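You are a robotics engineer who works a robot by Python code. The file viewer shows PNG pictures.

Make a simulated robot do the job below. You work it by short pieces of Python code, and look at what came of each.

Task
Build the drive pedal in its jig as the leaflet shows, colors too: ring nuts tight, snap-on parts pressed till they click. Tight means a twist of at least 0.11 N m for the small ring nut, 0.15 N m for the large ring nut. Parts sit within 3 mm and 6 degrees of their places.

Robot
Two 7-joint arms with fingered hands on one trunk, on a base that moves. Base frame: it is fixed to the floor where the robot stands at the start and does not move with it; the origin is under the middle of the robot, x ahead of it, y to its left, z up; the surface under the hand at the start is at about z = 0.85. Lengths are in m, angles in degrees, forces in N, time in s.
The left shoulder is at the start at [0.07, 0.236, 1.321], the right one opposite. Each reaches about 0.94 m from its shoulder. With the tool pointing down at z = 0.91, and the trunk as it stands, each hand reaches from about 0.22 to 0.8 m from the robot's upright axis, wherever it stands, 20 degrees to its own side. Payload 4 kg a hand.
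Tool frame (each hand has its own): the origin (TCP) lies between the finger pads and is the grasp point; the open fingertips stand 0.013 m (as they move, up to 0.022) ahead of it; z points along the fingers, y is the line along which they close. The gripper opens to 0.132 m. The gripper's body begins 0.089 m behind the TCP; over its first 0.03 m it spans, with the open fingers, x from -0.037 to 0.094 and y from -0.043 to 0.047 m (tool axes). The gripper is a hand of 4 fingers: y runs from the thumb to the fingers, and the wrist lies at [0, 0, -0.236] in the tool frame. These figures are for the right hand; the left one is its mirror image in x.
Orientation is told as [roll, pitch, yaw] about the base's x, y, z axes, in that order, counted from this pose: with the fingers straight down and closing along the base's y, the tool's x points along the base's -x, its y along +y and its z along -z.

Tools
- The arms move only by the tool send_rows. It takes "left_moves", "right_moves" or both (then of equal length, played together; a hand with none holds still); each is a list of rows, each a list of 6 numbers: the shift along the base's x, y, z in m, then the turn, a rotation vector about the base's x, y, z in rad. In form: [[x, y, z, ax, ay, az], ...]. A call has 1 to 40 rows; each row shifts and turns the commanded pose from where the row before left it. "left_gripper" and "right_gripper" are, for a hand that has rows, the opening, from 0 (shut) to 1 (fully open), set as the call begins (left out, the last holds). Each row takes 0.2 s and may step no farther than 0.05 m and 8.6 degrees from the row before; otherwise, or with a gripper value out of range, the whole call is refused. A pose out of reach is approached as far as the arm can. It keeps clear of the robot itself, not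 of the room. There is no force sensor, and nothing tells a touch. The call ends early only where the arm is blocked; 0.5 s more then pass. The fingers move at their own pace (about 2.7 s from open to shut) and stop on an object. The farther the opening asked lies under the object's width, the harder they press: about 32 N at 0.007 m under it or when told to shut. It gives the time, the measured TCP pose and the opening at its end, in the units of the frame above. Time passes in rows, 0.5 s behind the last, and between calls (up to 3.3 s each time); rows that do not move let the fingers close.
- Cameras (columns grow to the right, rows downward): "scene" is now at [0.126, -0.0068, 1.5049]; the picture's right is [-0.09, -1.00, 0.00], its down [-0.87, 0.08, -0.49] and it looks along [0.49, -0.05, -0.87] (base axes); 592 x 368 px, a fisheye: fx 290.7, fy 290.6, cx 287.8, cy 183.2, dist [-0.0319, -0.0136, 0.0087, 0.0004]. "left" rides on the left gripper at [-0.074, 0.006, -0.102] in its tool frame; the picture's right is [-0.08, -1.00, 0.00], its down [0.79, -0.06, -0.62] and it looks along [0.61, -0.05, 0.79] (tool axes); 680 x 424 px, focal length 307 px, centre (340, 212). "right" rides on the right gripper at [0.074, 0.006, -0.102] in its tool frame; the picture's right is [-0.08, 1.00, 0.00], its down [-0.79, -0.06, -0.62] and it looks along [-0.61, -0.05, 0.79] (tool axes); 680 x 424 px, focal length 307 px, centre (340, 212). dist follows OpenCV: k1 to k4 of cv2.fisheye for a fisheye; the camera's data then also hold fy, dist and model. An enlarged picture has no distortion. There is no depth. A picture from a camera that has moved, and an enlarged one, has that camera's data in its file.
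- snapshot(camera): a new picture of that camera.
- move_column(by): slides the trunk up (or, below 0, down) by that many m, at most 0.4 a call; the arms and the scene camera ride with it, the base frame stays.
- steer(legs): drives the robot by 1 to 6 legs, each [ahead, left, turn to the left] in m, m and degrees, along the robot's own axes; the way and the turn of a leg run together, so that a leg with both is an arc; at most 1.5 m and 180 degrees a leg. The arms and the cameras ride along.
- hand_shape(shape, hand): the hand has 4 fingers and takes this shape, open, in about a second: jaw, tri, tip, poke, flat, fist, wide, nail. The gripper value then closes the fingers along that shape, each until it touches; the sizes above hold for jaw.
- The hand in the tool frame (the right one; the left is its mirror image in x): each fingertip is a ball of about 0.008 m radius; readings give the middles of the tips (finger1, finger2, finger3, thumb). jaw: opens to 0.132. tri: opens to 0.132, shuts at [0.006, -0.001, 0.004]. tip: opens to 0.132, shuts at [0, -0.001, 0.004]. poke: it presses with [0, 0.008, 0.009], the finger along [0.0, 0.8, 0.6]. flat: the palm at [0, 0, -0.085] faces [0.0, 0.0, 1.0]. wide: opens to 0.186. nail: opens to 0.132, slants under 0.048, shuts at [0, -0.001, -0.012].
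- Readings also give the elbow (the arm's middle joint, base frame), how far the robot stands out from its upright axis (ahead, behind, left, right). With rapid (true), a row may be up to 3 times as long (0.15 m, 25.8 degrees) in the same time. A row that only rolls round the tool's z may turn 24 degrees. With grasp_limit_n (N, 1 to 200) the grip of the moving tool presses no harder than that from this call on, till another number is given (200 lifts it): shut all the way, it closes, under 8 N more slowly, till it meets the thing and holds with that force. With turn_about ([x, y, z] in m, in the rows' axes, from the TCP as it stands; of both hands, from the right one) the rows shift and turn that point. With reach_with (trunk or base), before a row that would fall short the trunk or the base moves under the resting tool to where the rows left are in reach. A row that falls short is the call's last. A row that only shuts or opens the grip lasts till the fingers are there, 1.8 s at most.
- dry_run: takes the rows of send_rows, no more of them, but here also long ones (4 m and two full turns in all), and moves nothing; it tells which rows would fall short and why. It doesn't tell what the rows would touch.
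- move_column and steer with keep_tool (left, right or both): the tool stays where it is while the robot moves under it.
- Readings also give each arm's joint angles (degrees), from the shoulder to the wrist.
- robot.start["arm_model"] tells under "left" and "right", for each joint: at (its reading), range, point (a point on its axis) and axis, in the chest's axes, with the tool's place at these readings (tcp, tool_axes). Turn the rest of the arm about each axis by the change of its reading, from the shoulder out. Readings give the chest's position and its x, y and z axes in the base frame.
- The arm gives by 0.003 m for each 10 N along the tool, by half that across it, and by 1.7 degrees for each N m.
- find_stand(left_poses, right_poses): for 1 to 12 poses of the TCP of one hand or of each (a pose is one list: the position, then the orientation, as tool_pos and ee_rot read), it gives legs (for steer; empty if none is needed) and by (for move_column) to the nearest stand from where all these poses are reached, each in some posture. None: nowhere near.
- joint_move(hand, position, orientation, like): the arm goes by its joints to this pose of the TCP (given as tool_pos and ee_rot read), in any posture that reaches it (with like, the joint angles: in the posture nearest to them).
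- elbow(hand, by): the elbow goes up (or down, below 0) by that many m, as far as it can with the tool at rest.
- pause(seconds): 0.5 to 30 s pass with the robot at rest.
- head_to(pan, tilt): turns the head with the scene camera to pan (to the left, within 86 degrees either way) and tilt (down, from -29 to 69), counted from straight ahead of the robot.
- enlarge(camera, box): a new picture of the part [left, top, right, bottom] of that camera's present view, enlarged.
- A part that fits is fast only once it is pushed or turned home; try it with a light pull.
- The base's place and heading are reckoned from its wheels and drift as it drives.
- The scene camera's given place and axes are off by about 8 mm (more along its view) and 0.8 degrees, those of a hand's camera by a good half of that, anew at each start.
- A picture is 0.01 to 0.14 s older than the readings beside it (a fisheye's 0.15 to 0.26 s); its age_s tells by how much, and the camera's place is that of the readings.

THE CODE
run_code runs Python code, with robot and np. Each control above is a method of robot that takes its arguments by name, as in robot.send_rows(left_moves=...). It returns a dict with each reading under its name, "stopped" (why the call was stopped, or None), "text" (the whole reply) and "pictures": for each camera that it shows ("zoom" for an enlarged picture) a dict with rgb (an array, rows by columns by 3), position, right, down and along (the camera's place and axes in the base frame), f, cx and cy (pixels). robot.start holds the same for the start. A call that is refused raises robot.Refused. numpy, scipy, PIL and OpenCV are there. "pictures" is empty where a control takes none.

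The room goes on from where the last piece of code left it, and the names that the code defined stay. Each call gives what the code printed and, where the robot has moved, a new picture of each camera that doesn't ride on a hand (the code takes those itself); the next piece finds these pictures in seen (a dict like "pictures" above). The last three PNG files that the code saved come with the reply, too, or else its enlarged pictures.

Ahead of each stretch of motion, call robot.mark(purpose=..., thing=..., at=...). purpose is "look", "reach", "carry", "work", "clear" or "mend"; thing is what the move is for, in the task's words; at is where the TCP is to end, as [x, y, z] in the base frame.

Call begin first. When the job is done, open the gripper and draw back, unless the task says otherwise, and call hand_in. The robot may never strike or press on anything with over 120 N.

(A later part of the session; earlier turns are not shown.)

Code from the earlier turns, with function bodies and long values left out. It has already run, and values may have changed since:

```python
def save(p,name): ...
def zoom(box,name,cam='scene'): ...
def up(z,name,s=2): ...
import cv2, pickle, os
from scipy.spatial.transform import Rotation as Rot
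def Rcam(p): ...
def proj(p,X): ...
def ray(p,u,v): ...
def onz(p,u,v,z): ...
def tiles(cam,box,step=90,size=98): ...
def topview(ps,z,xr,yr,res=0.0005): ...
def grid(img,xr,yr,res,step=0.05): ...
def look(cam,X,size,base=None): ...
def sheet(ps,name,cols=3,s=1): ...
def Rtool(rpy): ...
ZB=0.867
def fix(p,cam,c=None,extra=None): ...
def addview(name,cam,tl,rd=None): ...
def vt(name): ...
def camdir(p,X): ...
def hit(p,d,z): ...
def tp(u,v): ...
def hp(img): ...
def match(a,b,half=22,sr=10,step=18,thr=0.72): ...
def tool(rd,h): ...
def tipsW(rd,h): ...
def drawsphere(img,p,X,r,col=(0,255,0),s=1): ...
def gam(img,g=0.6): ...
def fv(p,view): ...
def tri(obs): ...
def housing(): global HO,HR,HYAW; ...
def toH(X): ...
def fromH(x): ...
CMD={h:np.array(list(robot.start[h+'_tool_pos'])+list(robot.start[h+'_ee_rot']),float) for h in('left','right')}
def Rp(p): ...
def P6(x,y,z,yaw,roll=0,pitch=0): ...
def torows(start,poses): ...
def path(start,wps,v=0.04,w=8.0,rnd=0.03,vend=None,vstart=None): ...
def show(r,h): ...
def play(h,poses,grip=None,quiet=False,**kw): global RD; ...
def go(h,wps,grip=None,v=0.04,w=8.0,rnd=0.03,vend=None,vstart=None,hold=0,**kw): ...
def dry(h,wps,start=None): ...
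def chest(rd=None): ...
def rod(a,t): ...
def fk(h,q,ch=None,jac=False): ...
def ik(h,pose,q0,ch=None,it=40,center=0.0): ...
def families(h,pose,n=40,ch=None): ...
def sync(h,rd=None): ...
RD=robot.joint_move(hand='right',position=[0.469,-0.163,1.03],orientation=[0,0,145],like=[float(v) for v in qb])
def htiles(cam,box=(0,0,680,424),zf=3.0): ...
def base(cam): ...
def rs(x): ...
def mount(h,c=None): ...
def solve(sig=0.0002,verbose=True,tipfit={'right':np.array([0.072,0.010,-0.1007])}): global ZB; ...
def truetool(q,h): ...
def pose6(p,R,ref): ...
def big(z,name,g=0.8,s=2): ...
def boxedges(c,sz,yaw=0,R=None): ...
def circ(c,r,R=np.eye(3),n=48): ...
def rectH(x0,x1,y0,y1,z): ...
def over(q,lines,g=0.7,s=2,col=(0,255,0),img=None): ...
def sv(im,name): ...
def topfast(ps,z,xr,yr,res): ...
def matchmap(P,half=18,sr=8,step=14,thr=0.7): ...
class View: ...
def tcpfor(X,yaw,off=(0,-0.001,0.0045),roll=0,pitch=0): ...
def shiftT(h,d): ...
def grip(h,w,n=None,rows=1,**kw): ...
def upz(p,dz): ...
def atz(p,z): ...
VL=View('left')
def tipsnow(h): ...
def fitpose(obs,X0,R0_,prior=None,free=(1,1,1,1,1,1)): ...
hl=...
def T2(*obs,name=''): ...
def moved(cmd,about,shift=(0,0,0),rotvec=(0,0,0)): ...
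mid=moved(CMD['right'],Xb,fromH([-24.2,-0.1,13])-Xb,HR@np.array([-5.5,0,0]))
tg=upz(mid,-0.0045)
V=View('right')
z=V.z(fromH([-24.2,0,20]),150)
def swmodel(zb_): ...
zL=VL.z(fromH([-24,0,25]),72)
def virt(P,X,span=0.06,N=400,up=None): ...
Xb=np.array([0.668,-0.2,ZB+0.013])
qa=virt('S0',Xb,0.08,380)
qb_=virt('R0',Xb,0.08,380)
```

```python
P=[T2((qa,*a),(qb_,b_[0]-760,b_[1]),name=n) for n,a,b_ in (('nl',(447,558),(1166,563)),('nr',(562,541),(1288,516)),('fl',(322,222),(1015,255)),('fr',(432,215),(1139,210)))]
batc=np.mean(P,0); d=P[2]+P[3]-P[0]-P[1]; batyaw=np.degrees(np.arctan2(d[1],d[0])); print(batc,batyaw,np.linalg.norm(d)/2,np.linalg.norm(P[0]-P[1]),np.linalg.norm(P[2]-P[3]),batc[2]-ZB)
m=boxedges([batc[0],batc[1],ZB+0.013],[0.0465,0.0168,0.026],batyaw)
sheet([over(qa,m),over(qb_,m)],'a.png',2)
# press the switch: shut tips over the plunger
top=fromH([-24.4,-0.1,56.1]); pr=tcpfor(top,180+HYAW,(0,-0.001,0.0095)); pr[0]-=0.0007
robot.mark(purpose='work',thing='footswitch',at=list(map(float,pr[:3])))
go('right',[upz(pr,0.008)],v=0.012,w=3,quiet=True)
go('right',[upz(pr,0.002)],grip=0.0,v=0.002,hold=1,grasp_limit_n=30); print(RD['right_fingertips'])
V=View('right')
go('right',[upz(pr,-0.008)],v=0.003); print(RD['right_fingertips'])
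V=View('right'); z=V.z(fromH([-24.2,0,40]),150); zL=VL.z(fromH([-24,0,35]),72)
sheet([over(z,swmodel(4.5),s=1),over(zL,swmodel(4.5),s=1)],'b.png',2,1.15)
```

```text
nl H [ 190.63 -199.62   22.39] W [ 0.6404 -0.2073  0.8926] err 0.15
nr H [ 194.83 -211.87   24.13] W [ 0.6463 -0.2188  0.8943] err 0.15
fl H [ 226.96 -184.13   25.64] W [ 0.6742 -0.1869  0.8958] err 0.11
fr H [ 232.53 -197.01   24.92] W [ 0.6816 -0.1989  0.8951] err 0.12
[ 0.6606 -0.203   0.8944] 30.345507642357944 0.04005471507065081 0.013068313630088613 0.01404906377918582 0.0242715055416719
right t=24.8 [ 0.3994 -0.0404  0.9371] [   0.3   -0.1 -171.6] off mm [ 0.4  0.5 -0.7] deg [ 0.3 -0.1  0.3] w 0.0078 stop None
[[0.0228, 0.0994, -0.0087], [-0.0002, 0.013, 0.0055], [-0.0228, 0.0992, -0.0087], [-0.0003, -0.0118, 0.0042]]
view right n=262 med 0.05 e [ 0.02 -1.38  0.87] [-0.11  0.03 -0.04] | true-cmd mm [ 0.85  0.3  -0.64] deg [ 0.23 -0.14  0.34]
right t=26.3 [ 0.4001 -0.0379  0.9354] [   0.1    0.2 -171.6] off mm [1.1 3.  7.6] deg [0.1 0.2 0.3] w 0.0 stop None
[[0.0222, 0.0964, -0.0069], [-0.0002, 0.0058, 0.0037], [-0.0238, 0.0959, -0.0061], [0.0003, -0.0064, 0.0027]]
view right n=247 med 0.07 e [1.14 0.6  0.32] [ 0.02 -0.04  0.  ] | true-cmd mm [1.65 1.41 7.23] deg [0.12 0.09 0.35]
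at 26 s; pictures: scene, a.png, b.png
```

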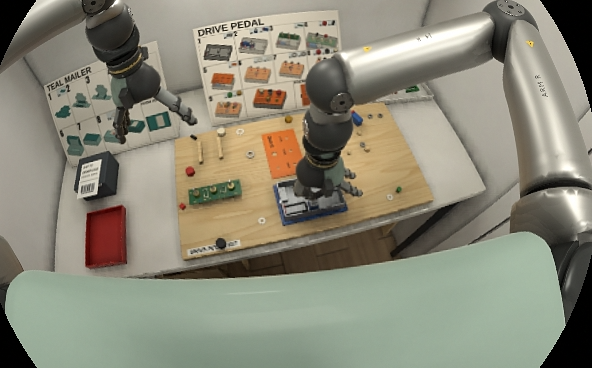

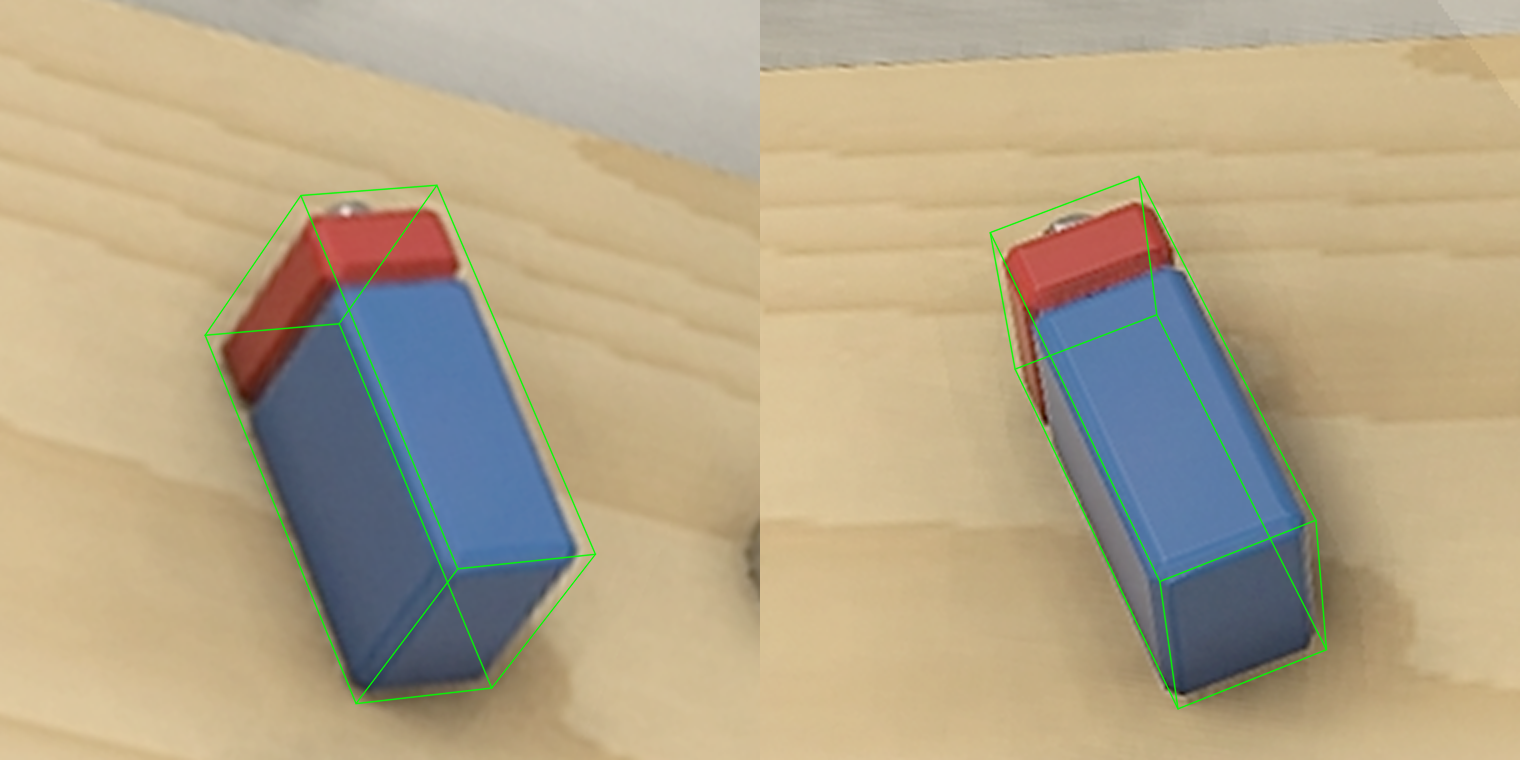

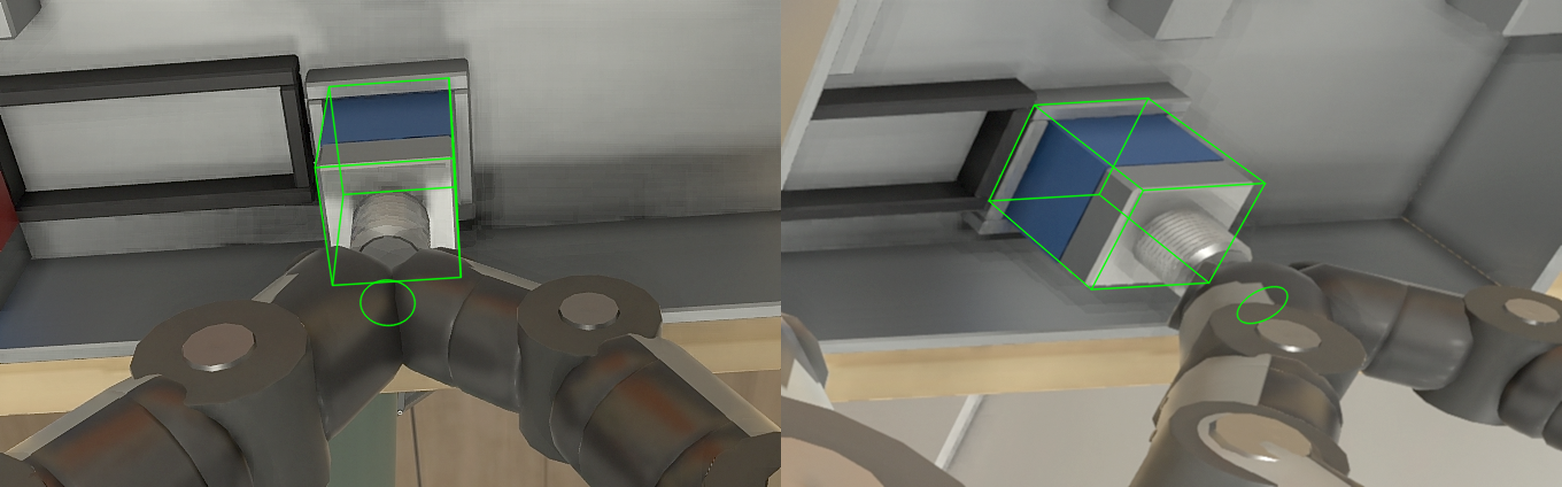

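```python
batb=np.array([batc[0],batc[1],ZB]); g=tcpfor(batb+[0,0,0.0205],batyaw,(0,-0.001,0.004))
robot.mark(purpose='reach',thing='battery',at=list(map(float,g[:3])))
c=CMD['right']
go('right',[upz(c,0.05),atz(g,c[2]+0.04),g],grip=0.03,v=0.04,w=8.4,rnd=0.035,vend=0.006)
V=View('right'); z=V.z(batb+[0,0,0.015],190)
BAT=[0.0425,0.0157,0.025]
im=over(z,boxedges(batb+[0,0,0.0125],BAT,batyaw)); sv(im,'a.png'); print(V.toT(batb+[0,0,0.0205]),RD['right_fingertips'])
```

```text
right t=31.7 [ 0.6601 -0.2016  0.8948] [ 0.1 -0.1 30.2] off mm [-0.   0.5  0.1] deg [ 0.1 -0.1 -0.1] w 0.0288 stop None
view right n=111 med 0.07 e [0.04 0.52 0.88] [-0.06  0.02  0.01] | true-cmd mm [ 0.58 -0.15 -0.19] deg [ 0.14 -0.23 -0.09]
[ 0.4369 -0.5891  3.8067] [[0.0228, 0.1018, -0.0119], [-0.0008, 0.0234, 0.0045], [-0.0225, 0.0982, -0.0082], [0.0006, -0.0249, 0.0045]]
at 32 s; pictures: scene, a.png
```

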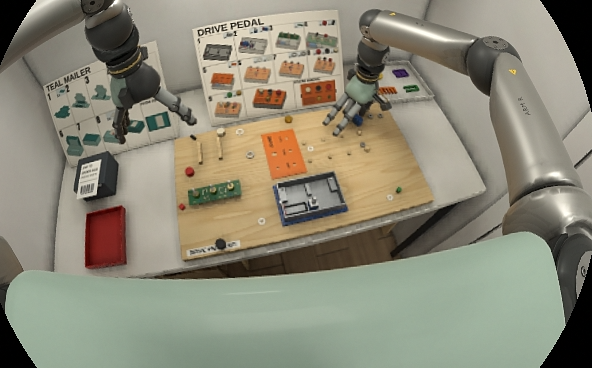

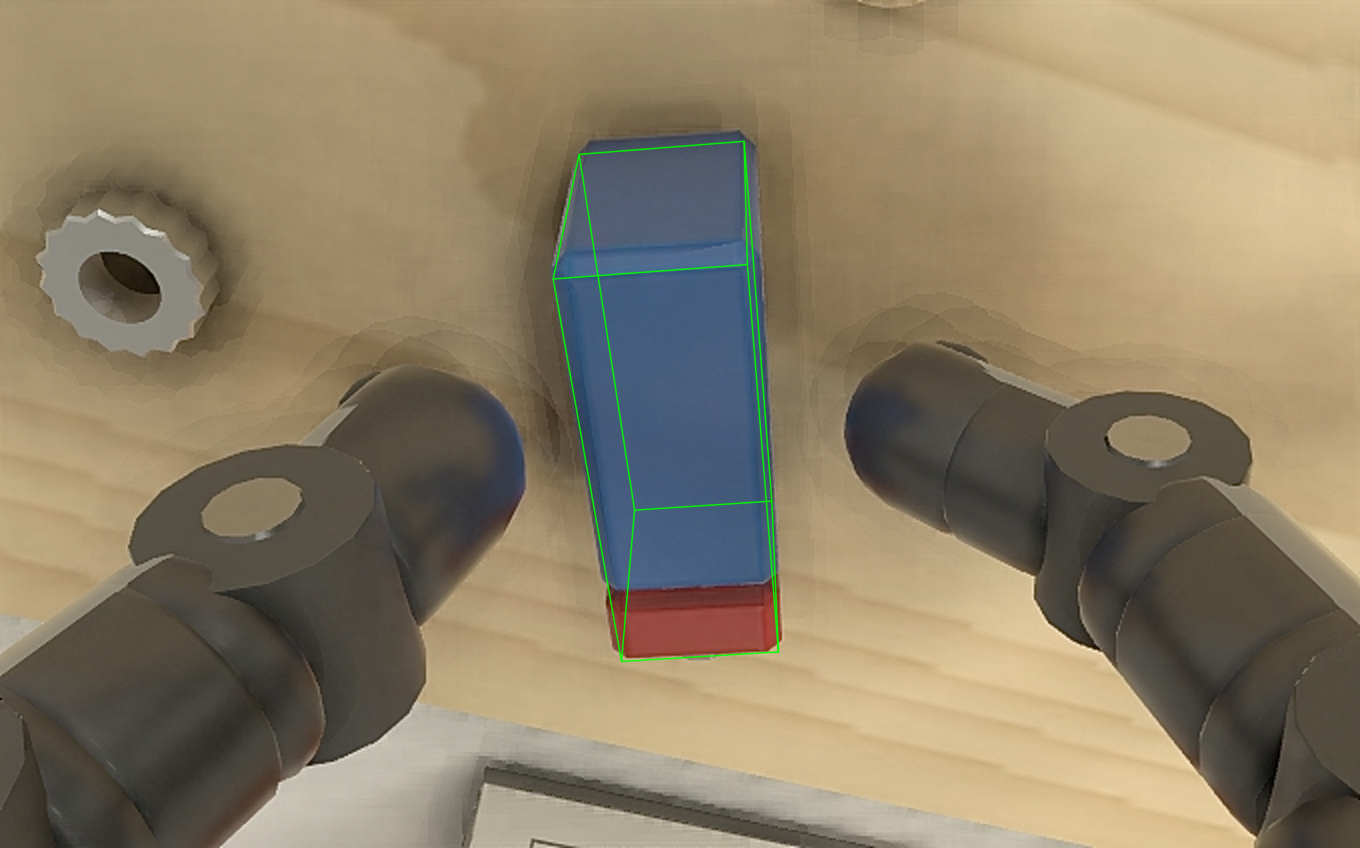

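```python
z0=z
grip('right',0.0,16)
V=View('right'); z=V.z(batb+[0,0,0.015],190)
BAT=[0.0445,0.0166,0.025]; Rb=Rot.from_euler('z',batyaw,degrees=True).as_matrix(); bb=batb+Rb@[-0.0008,0.0003,0]
sv(over(z,boxedges(bb+[0,0,0.0125],BAT,batyaw)),'a.png'); print(V.toT(bb))
sheet([over(q,boxedges(bb+[0,0,0.0125],BAT,batyaw)) for q in (qa,qb_)],'b.png',2)
```

```text
right t=33.2 [ 0.6601 -0.2016  0.8946] [ 0.1 -0.1 30.2] off mm [-0.   0.5 -0.1] deg [ 0.1 -0.1 -0.1] w 0.0127 stop None
  tips [0.0002, 0.0143, 0.0047] [0.0005, -0.0147, 0.0025]
view right n=108 med 0.06 e [-0.16  0.44  0.79] [-0.04  0.03 -0.  ] | true-cmd mm [ 0.43 -0.22 -0.51] deg [ 0.17 -0.21 -0.11]
[ 1.1492 -0.3693 23.9885]
at 33 s; pictures: scene, a.png, b.png
```

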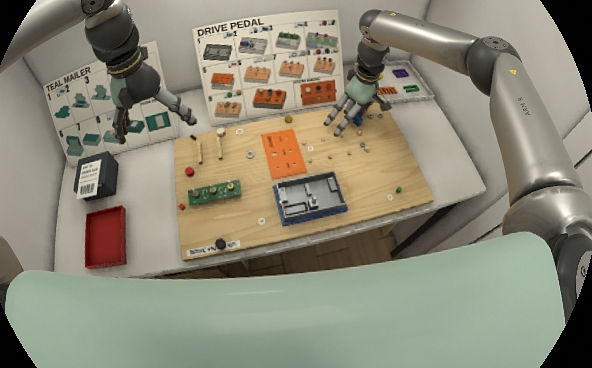

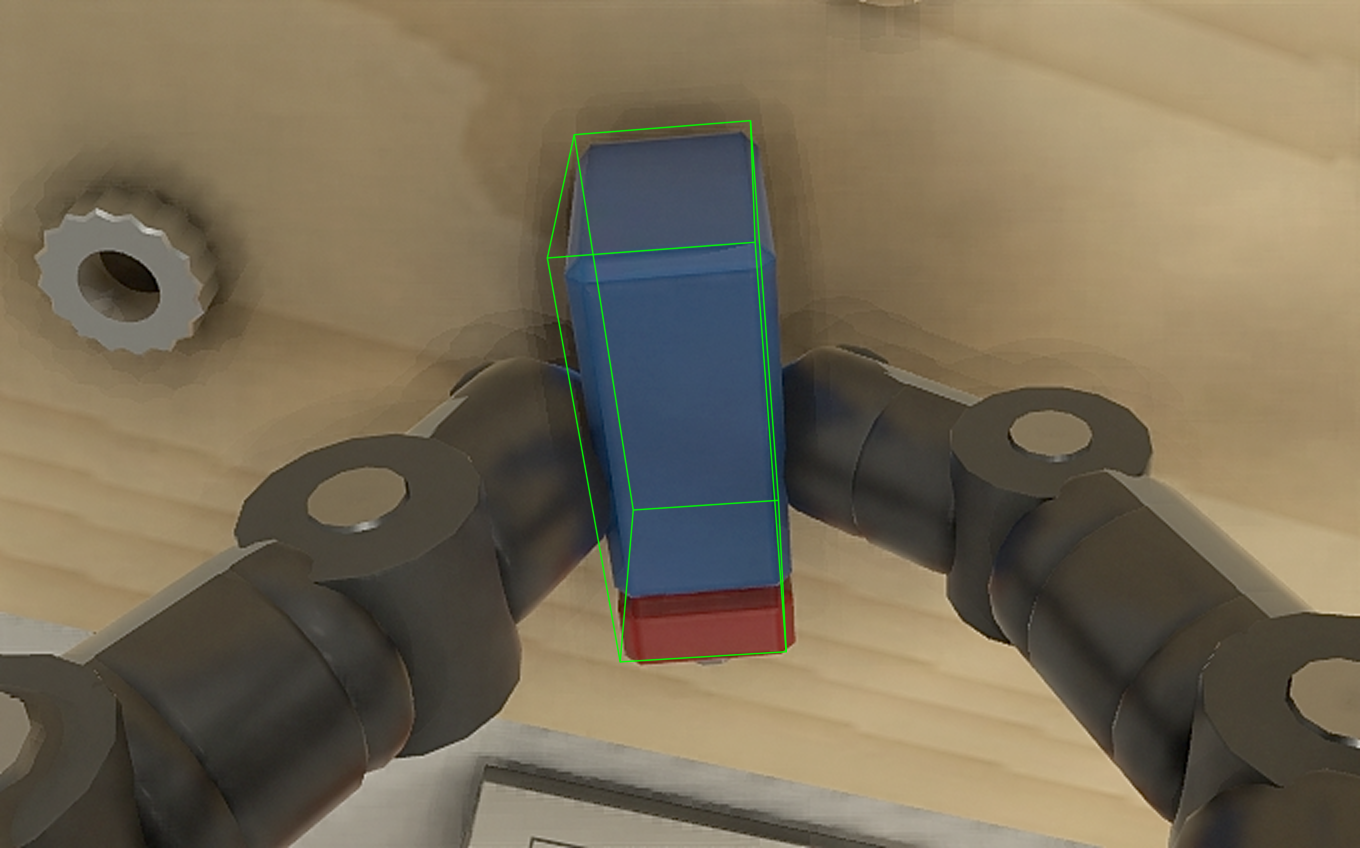

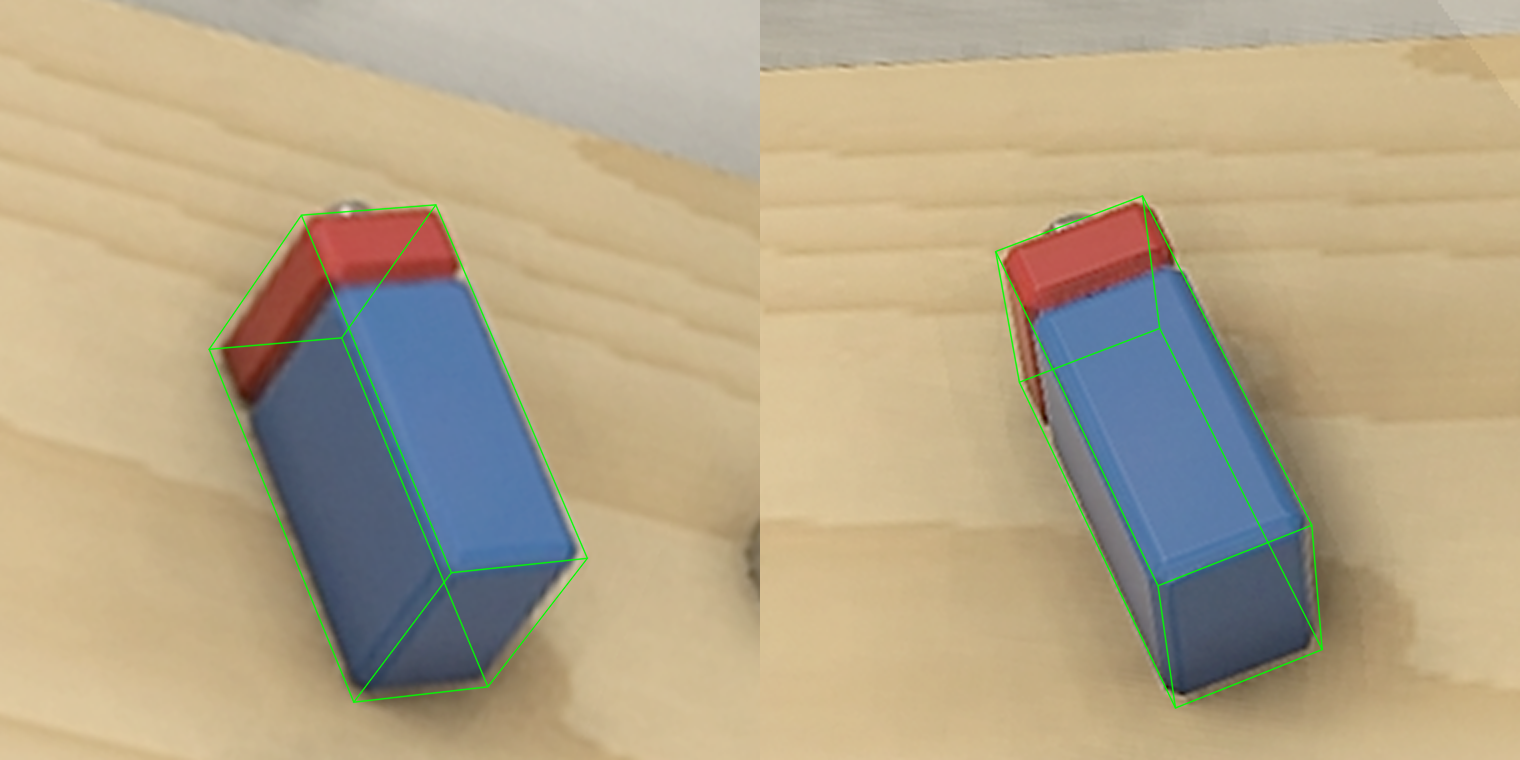

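```python
def posefor(X,off,yaw,rotH=(0,0,0)):
    """commanded pose that puts the tool point off (mm) at X, with yaw and then a lean about the housing's axes"""
    R=Rot.from_rotvec(HR@np.array(rotH,float),degrees=True).as_matrix()@Rtool([0,0,yaw])
    return pose6(np.array(X)-R@np.array(off)/1000,R,[0,0,0,0,0,yaw])
def inH(pose,x): return toH(pose[:3]+Rtool(pose[3:])@np.array(x)/1000)
boff=[1.1,-0.1,23.7]
for th in (10,12,14):
    p=posefor(fromH([-20.4,40.3,8.0]),boff,90+HYAW,(0,th,0)); a=inH(p,[0,14.3,4.5]); b_=inH(p,[0,31,-10])
    d=min(np.hypot(*( (a+(b_-a)*t)[[0,2]]-[-42.6,34.4]))-(8+1.5*t) for t in np.linspace(0,1,20)); print(th,a,b_,'clear %.1f'%d,inH(p,[0,77,4]))
tg=posefor(fromH([-20.4,40.3,17.0]),boff,90+HYAW,(0,12,0)); tg[0]-=0.0006
robot.mark(purpose='carry',thing='battery',at=list(map(float,upz(tg,-0.009)[:3])))
c=CMD['right']; zt=0.965
go('right',[atz(c,zt),atz(tg,zt),tg],v=0.04,rnd=0.02,vend=0.006)
V=View('right'); z=V.z(fromH([-20.4,40.3,25]),190)
BH=[rectH(-28.9,-11.5,16.8,66.5,10),rectH(-31.9,-8.5,14,69.5,10)]
Rb=V.R@Rot.from_euler('x',2.5,degrees=True).as_matrix(); Xb=V.fromT(boff)
m=boxedges(Xb+Rb@[0,0,-0.0125],BAT,R=Rb); print(toH(Xb))
sv(over(z,BH,col=(255,0,0),img=over(z,m)),'a.png')
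zL=VL.z(fromH([-20,40,25]),72); sv(over(zL,BH,col=(255,0,0),img=over(zL,m)),'b.png')
VS=View('scene'); zS=VS.z(fromH([-20,40,25]),90); sv(over(zS,BH,s=4,col=(255,0,0),img=over(zS,m,s=4))[750:1550,700:1700],'c.png')
```

```text
10 [-31.2472  41.4     29.4088] [-45.1756  41.4     46.5885] clear -3.1 [-92.9078  41.4     40.789 ]
12 [-30.4934  41.4     29.7744] [-43.8138  41.4     47.4296] clear -1.9 [-91.7193  41.4     43.2995]
14 [-29.7274  41.4     30.1134] [-42.4234  41.4     48.2227] clear -0.7 [-90.4439  41.4     45.767 ]
right t=36.4 [0.4021 0.0027 0.9098] [11.9  0.1 97.9] off mm [ 0.2  0.3 -0.6] deg [-0.1  0.1 -0.2] w 0.0127 stop None
view right n=389 med 0.09 e [1.37 0.44 0.3 ] [-0.02 -0.05 -0.06] | true-cmd mm [ 2.14  0.29 -0.88] deg [-0.09 -0.02 -0.22]
[-18.7976  40.3966  16.1142]
view scene n=1747 med 0.12 e [ 0.1  -0.3  -0.12] [-0.    0.01  0.  ]
at 36 s; pictures: scene, a.png, b.png, c.png
```

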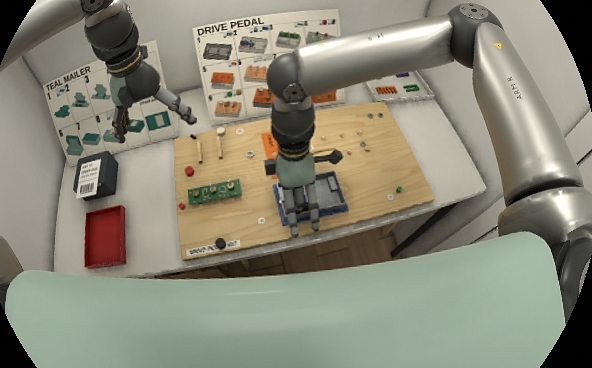

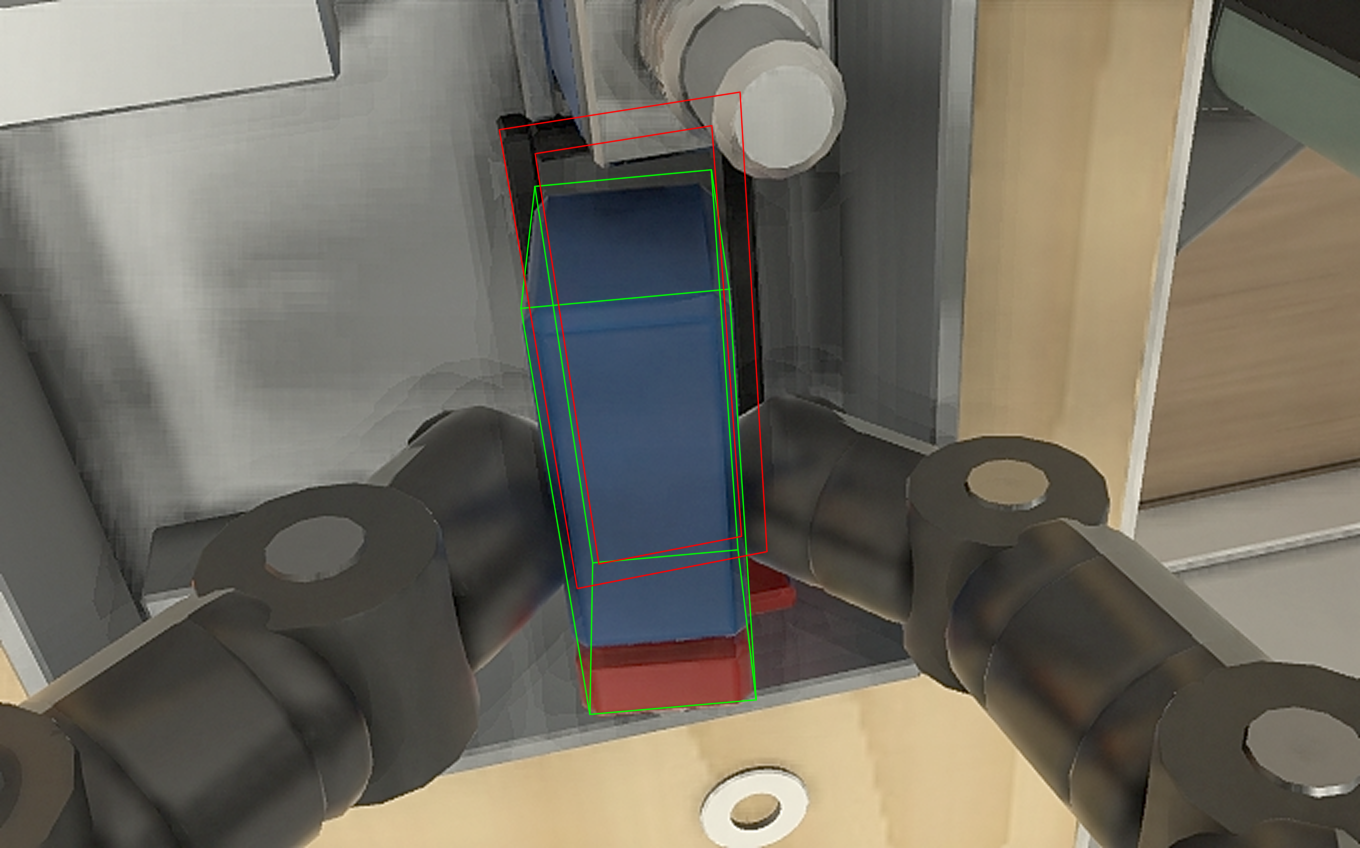

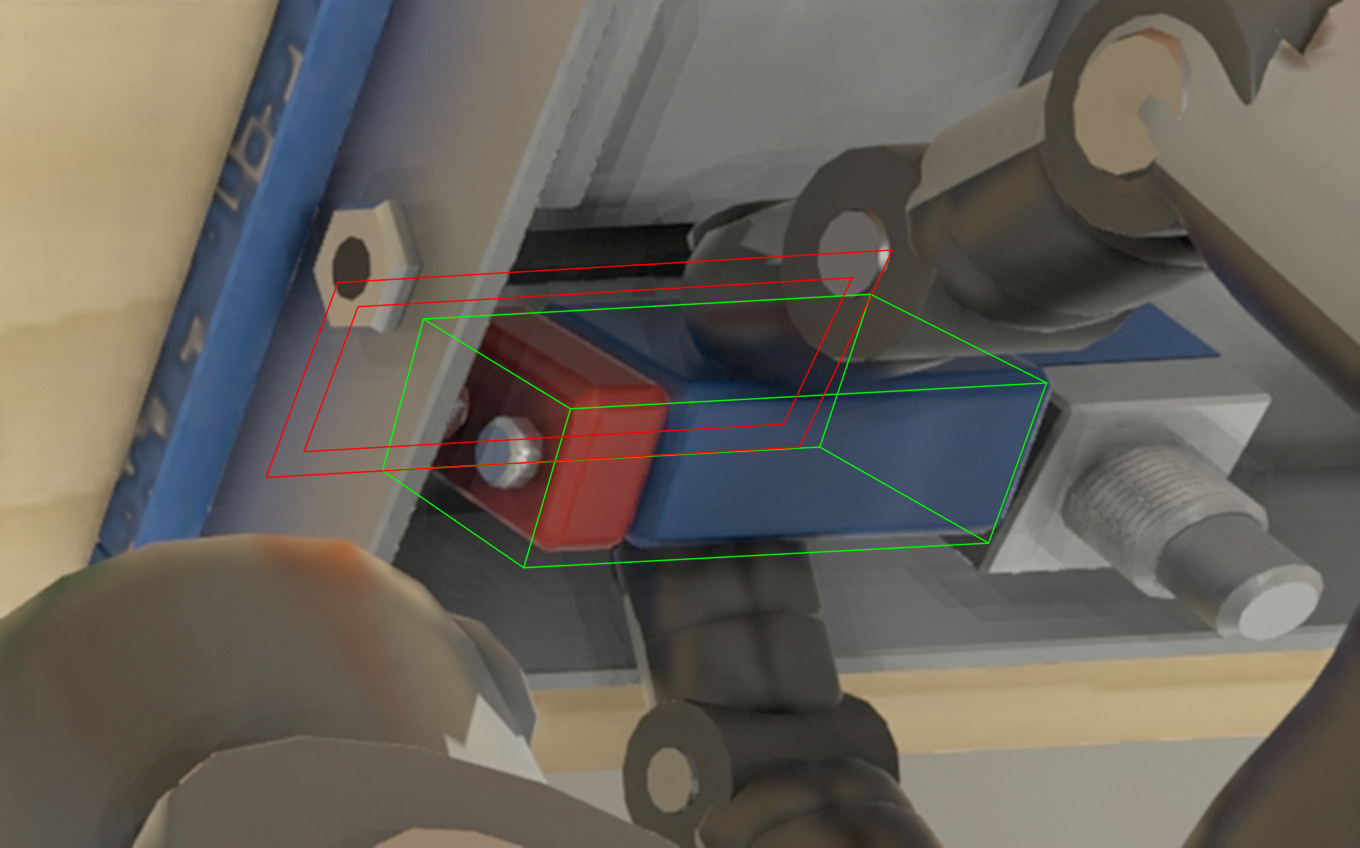

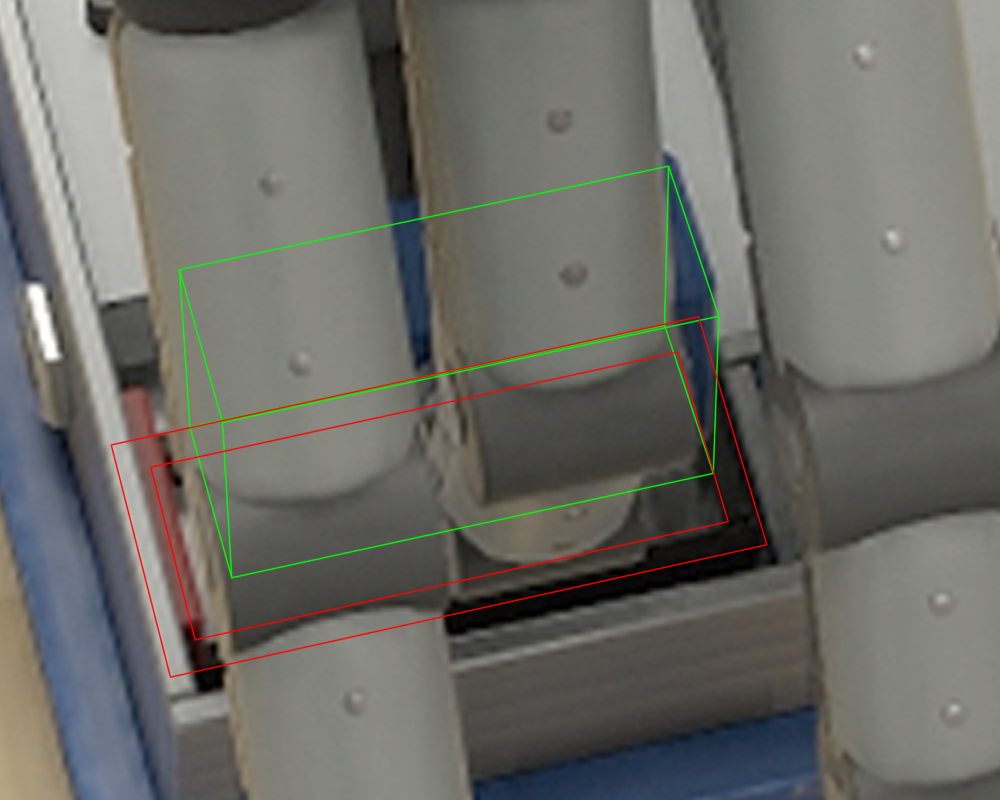

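```python
def onplane(q,u,v,P0,n):
    d=ray(q,u/2,v/2); return q['position']+d*((P0-q['position'])@n)/(d@n)
print('DIP',V.toT(onplane(z,1007,481,V.fromT([8.75,0,0]),V.R[:,0])))
tg=moved(CMD['right'],Xb,fromH([-20.4,40.4,8.8])-Xb,HR@np.array([0,3,0.2]))
go('right',[upz(tg,0.0045),tg],v=0.0025,w=2,rnd=0.001)
V=View('right'); z=V.z(fromH([-20.4,40.3,22]),190)
Rb=V.R@Rot.from_euler('x',2.5,degrees=True).as_matrix(); Xb=V.fromT(boff); m=boxedges(Xb+Rb@[0,0,-0.0125],BAT,R=Rb); print(toH(Xb))
sv(over(z,BH,col=(255,0,0),g=0.5,img=over(z,m,g=0.5)),'a.png')
```

```text
DIP [ 8.75   30.5994 -8.9226]
right t=37.5 [0.4011 0.0034 0.9029] [14.9 -0.2 98.2] off mm [-0.4  1.   0. ] deg [-0.1 -0.2 -0.1] w 0.0127 stop None
view right n=333 med 0.08 e [0.25 0.51 1.02] [ 0.11  0.13 -0.09] | true-cmd mm [1.68 0.15 0.06] deg [-0.07 -0.33 -0.13]
[-20.8366  40.4364   9.8434]
at 38 s; pictures: scene, a.png
```

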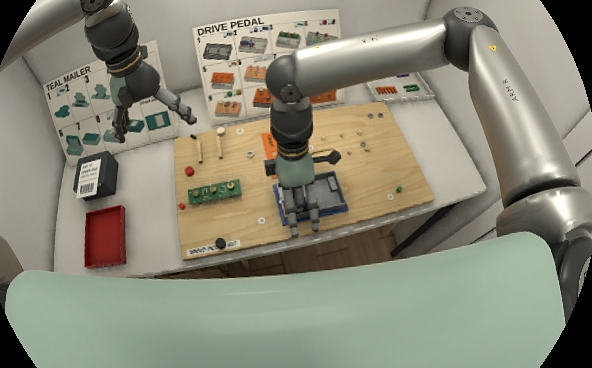

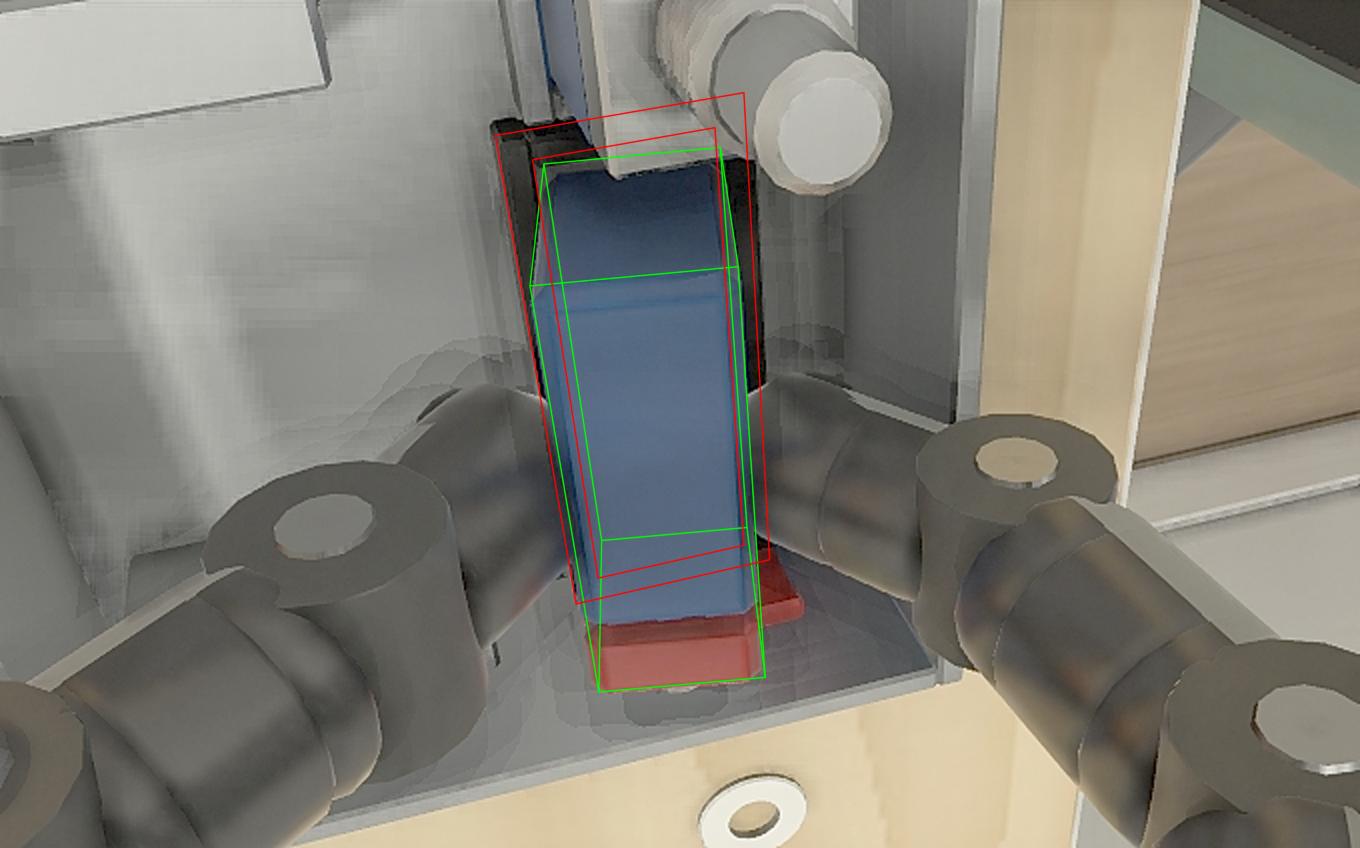

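```python
tg=CMD['right'].copy(); tg[:3]+=HR@np.array([0.0006,0,-0.0013])
go('right',[tg],quiet=True)
robot.mark(purpose='clear',thing='battery',at=list(map(float,upz(tg,0.02)[:3])))
grip('right',0.021)
V=View('right'); z=V.z(fromH([-20.4,40.3,22]),190)
mb=boxedges(fromH([-20.2,40.4,4.7+12.5]),[0.0166,0.0445,0.025],R=HR)
sv(over(z,mb,g=0.5),'a.png')
VL=View('left'); zL=VL.z(fromH([-20,40,25]),72); sv(over(zL,mb),'b.png')
```

```text
right t=39.5 [0.4029 0.0029 0.9013] [14.9 -0.2 98.2] off mm [ 0.8  0.4 -0.3] deg [-0.1 -0.2 -0.1] w 0.0214 stop None
  tips [0.0, 0.0171, 0.0055] [-0.0002, -0.0186, 0.0031]
view right n=338 med 0.09 e [ 0.94 -0.37  1.92] [ 0.06 -0.03 -0.01] | true-cmd mm [ 1.87  0.67 -0.2 ] deg [-0.12 -0.36 -0.14]
view left n=455 med 0.11 e [-0.68  1.36  0.23] [ 0.03  0.11 -0.08] | true-cmd mm [ 0.42  1.37 -1.48] deg [-0.08  0.02 -0.04]
at 39 s; pictures: scene, a.png, b.png
```

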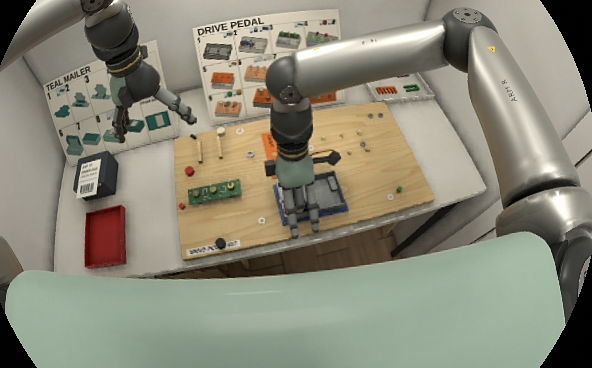

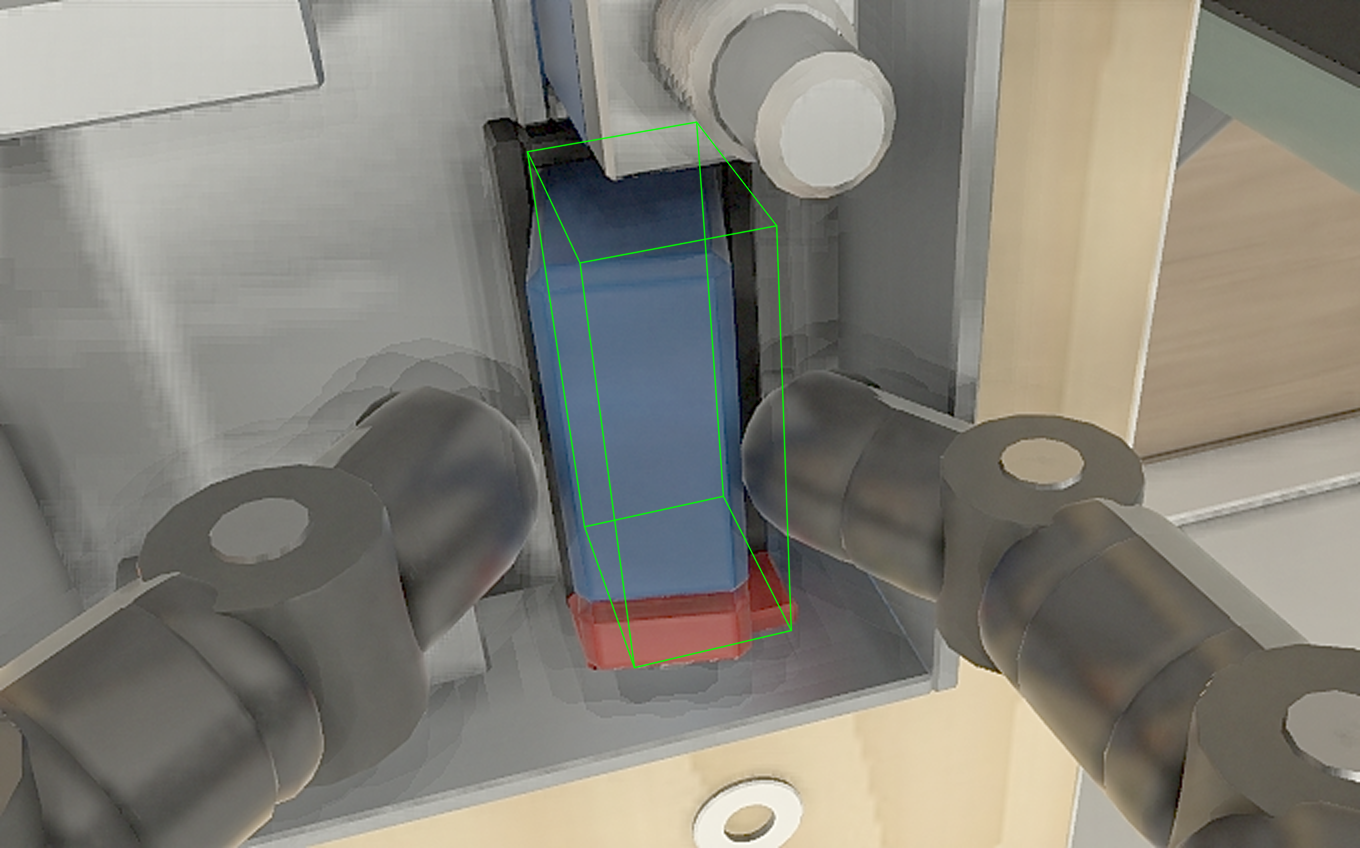

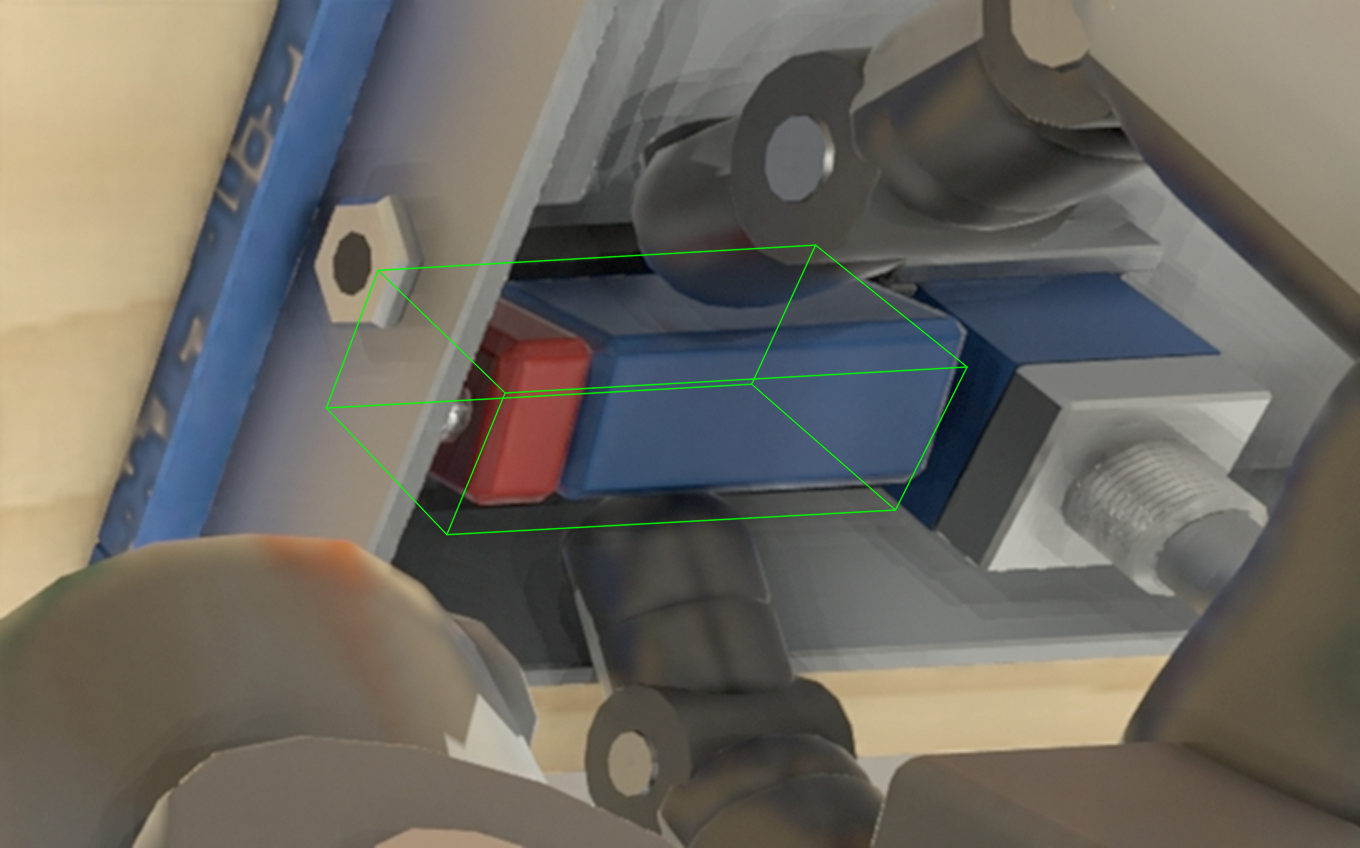

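```python
pr=posefor(fromH([-20.2,40.4,30]),[0,-0.5,12],90+HYAW); pr[0]-=0.0015
go('right',[upz(CMD['right'],0.012),upz(pr,0.005)],v=0.006,w=4,rnd=0.005)
V=View('right'); z=V.z(fromH([-20.4,40.3,22]),190); sv(over(z,mb,g=0.5),'a.png')
zL=VL.z(fromH([-20,40,25]),72); sv(over(zL,mb),'b.png')
```

```text
right t=41.1 [0.397  0.0023 0.9169] [ 0.4 -0.2 98.2] off mm [ 0.9  1.6 -0.3] deg [ 0.4 -0.2  0.1] w 0.0218 stop None
view right n=371 med 0.09 e [ 0.76 -0.66  0.01] [-0.13 -0.    0.  ] | true-cmd mm [1.71 1.06 0.08] deg [ 0.27 -0.12  0.19]
at 41 s; pictures: scene, a.png, b.png
```

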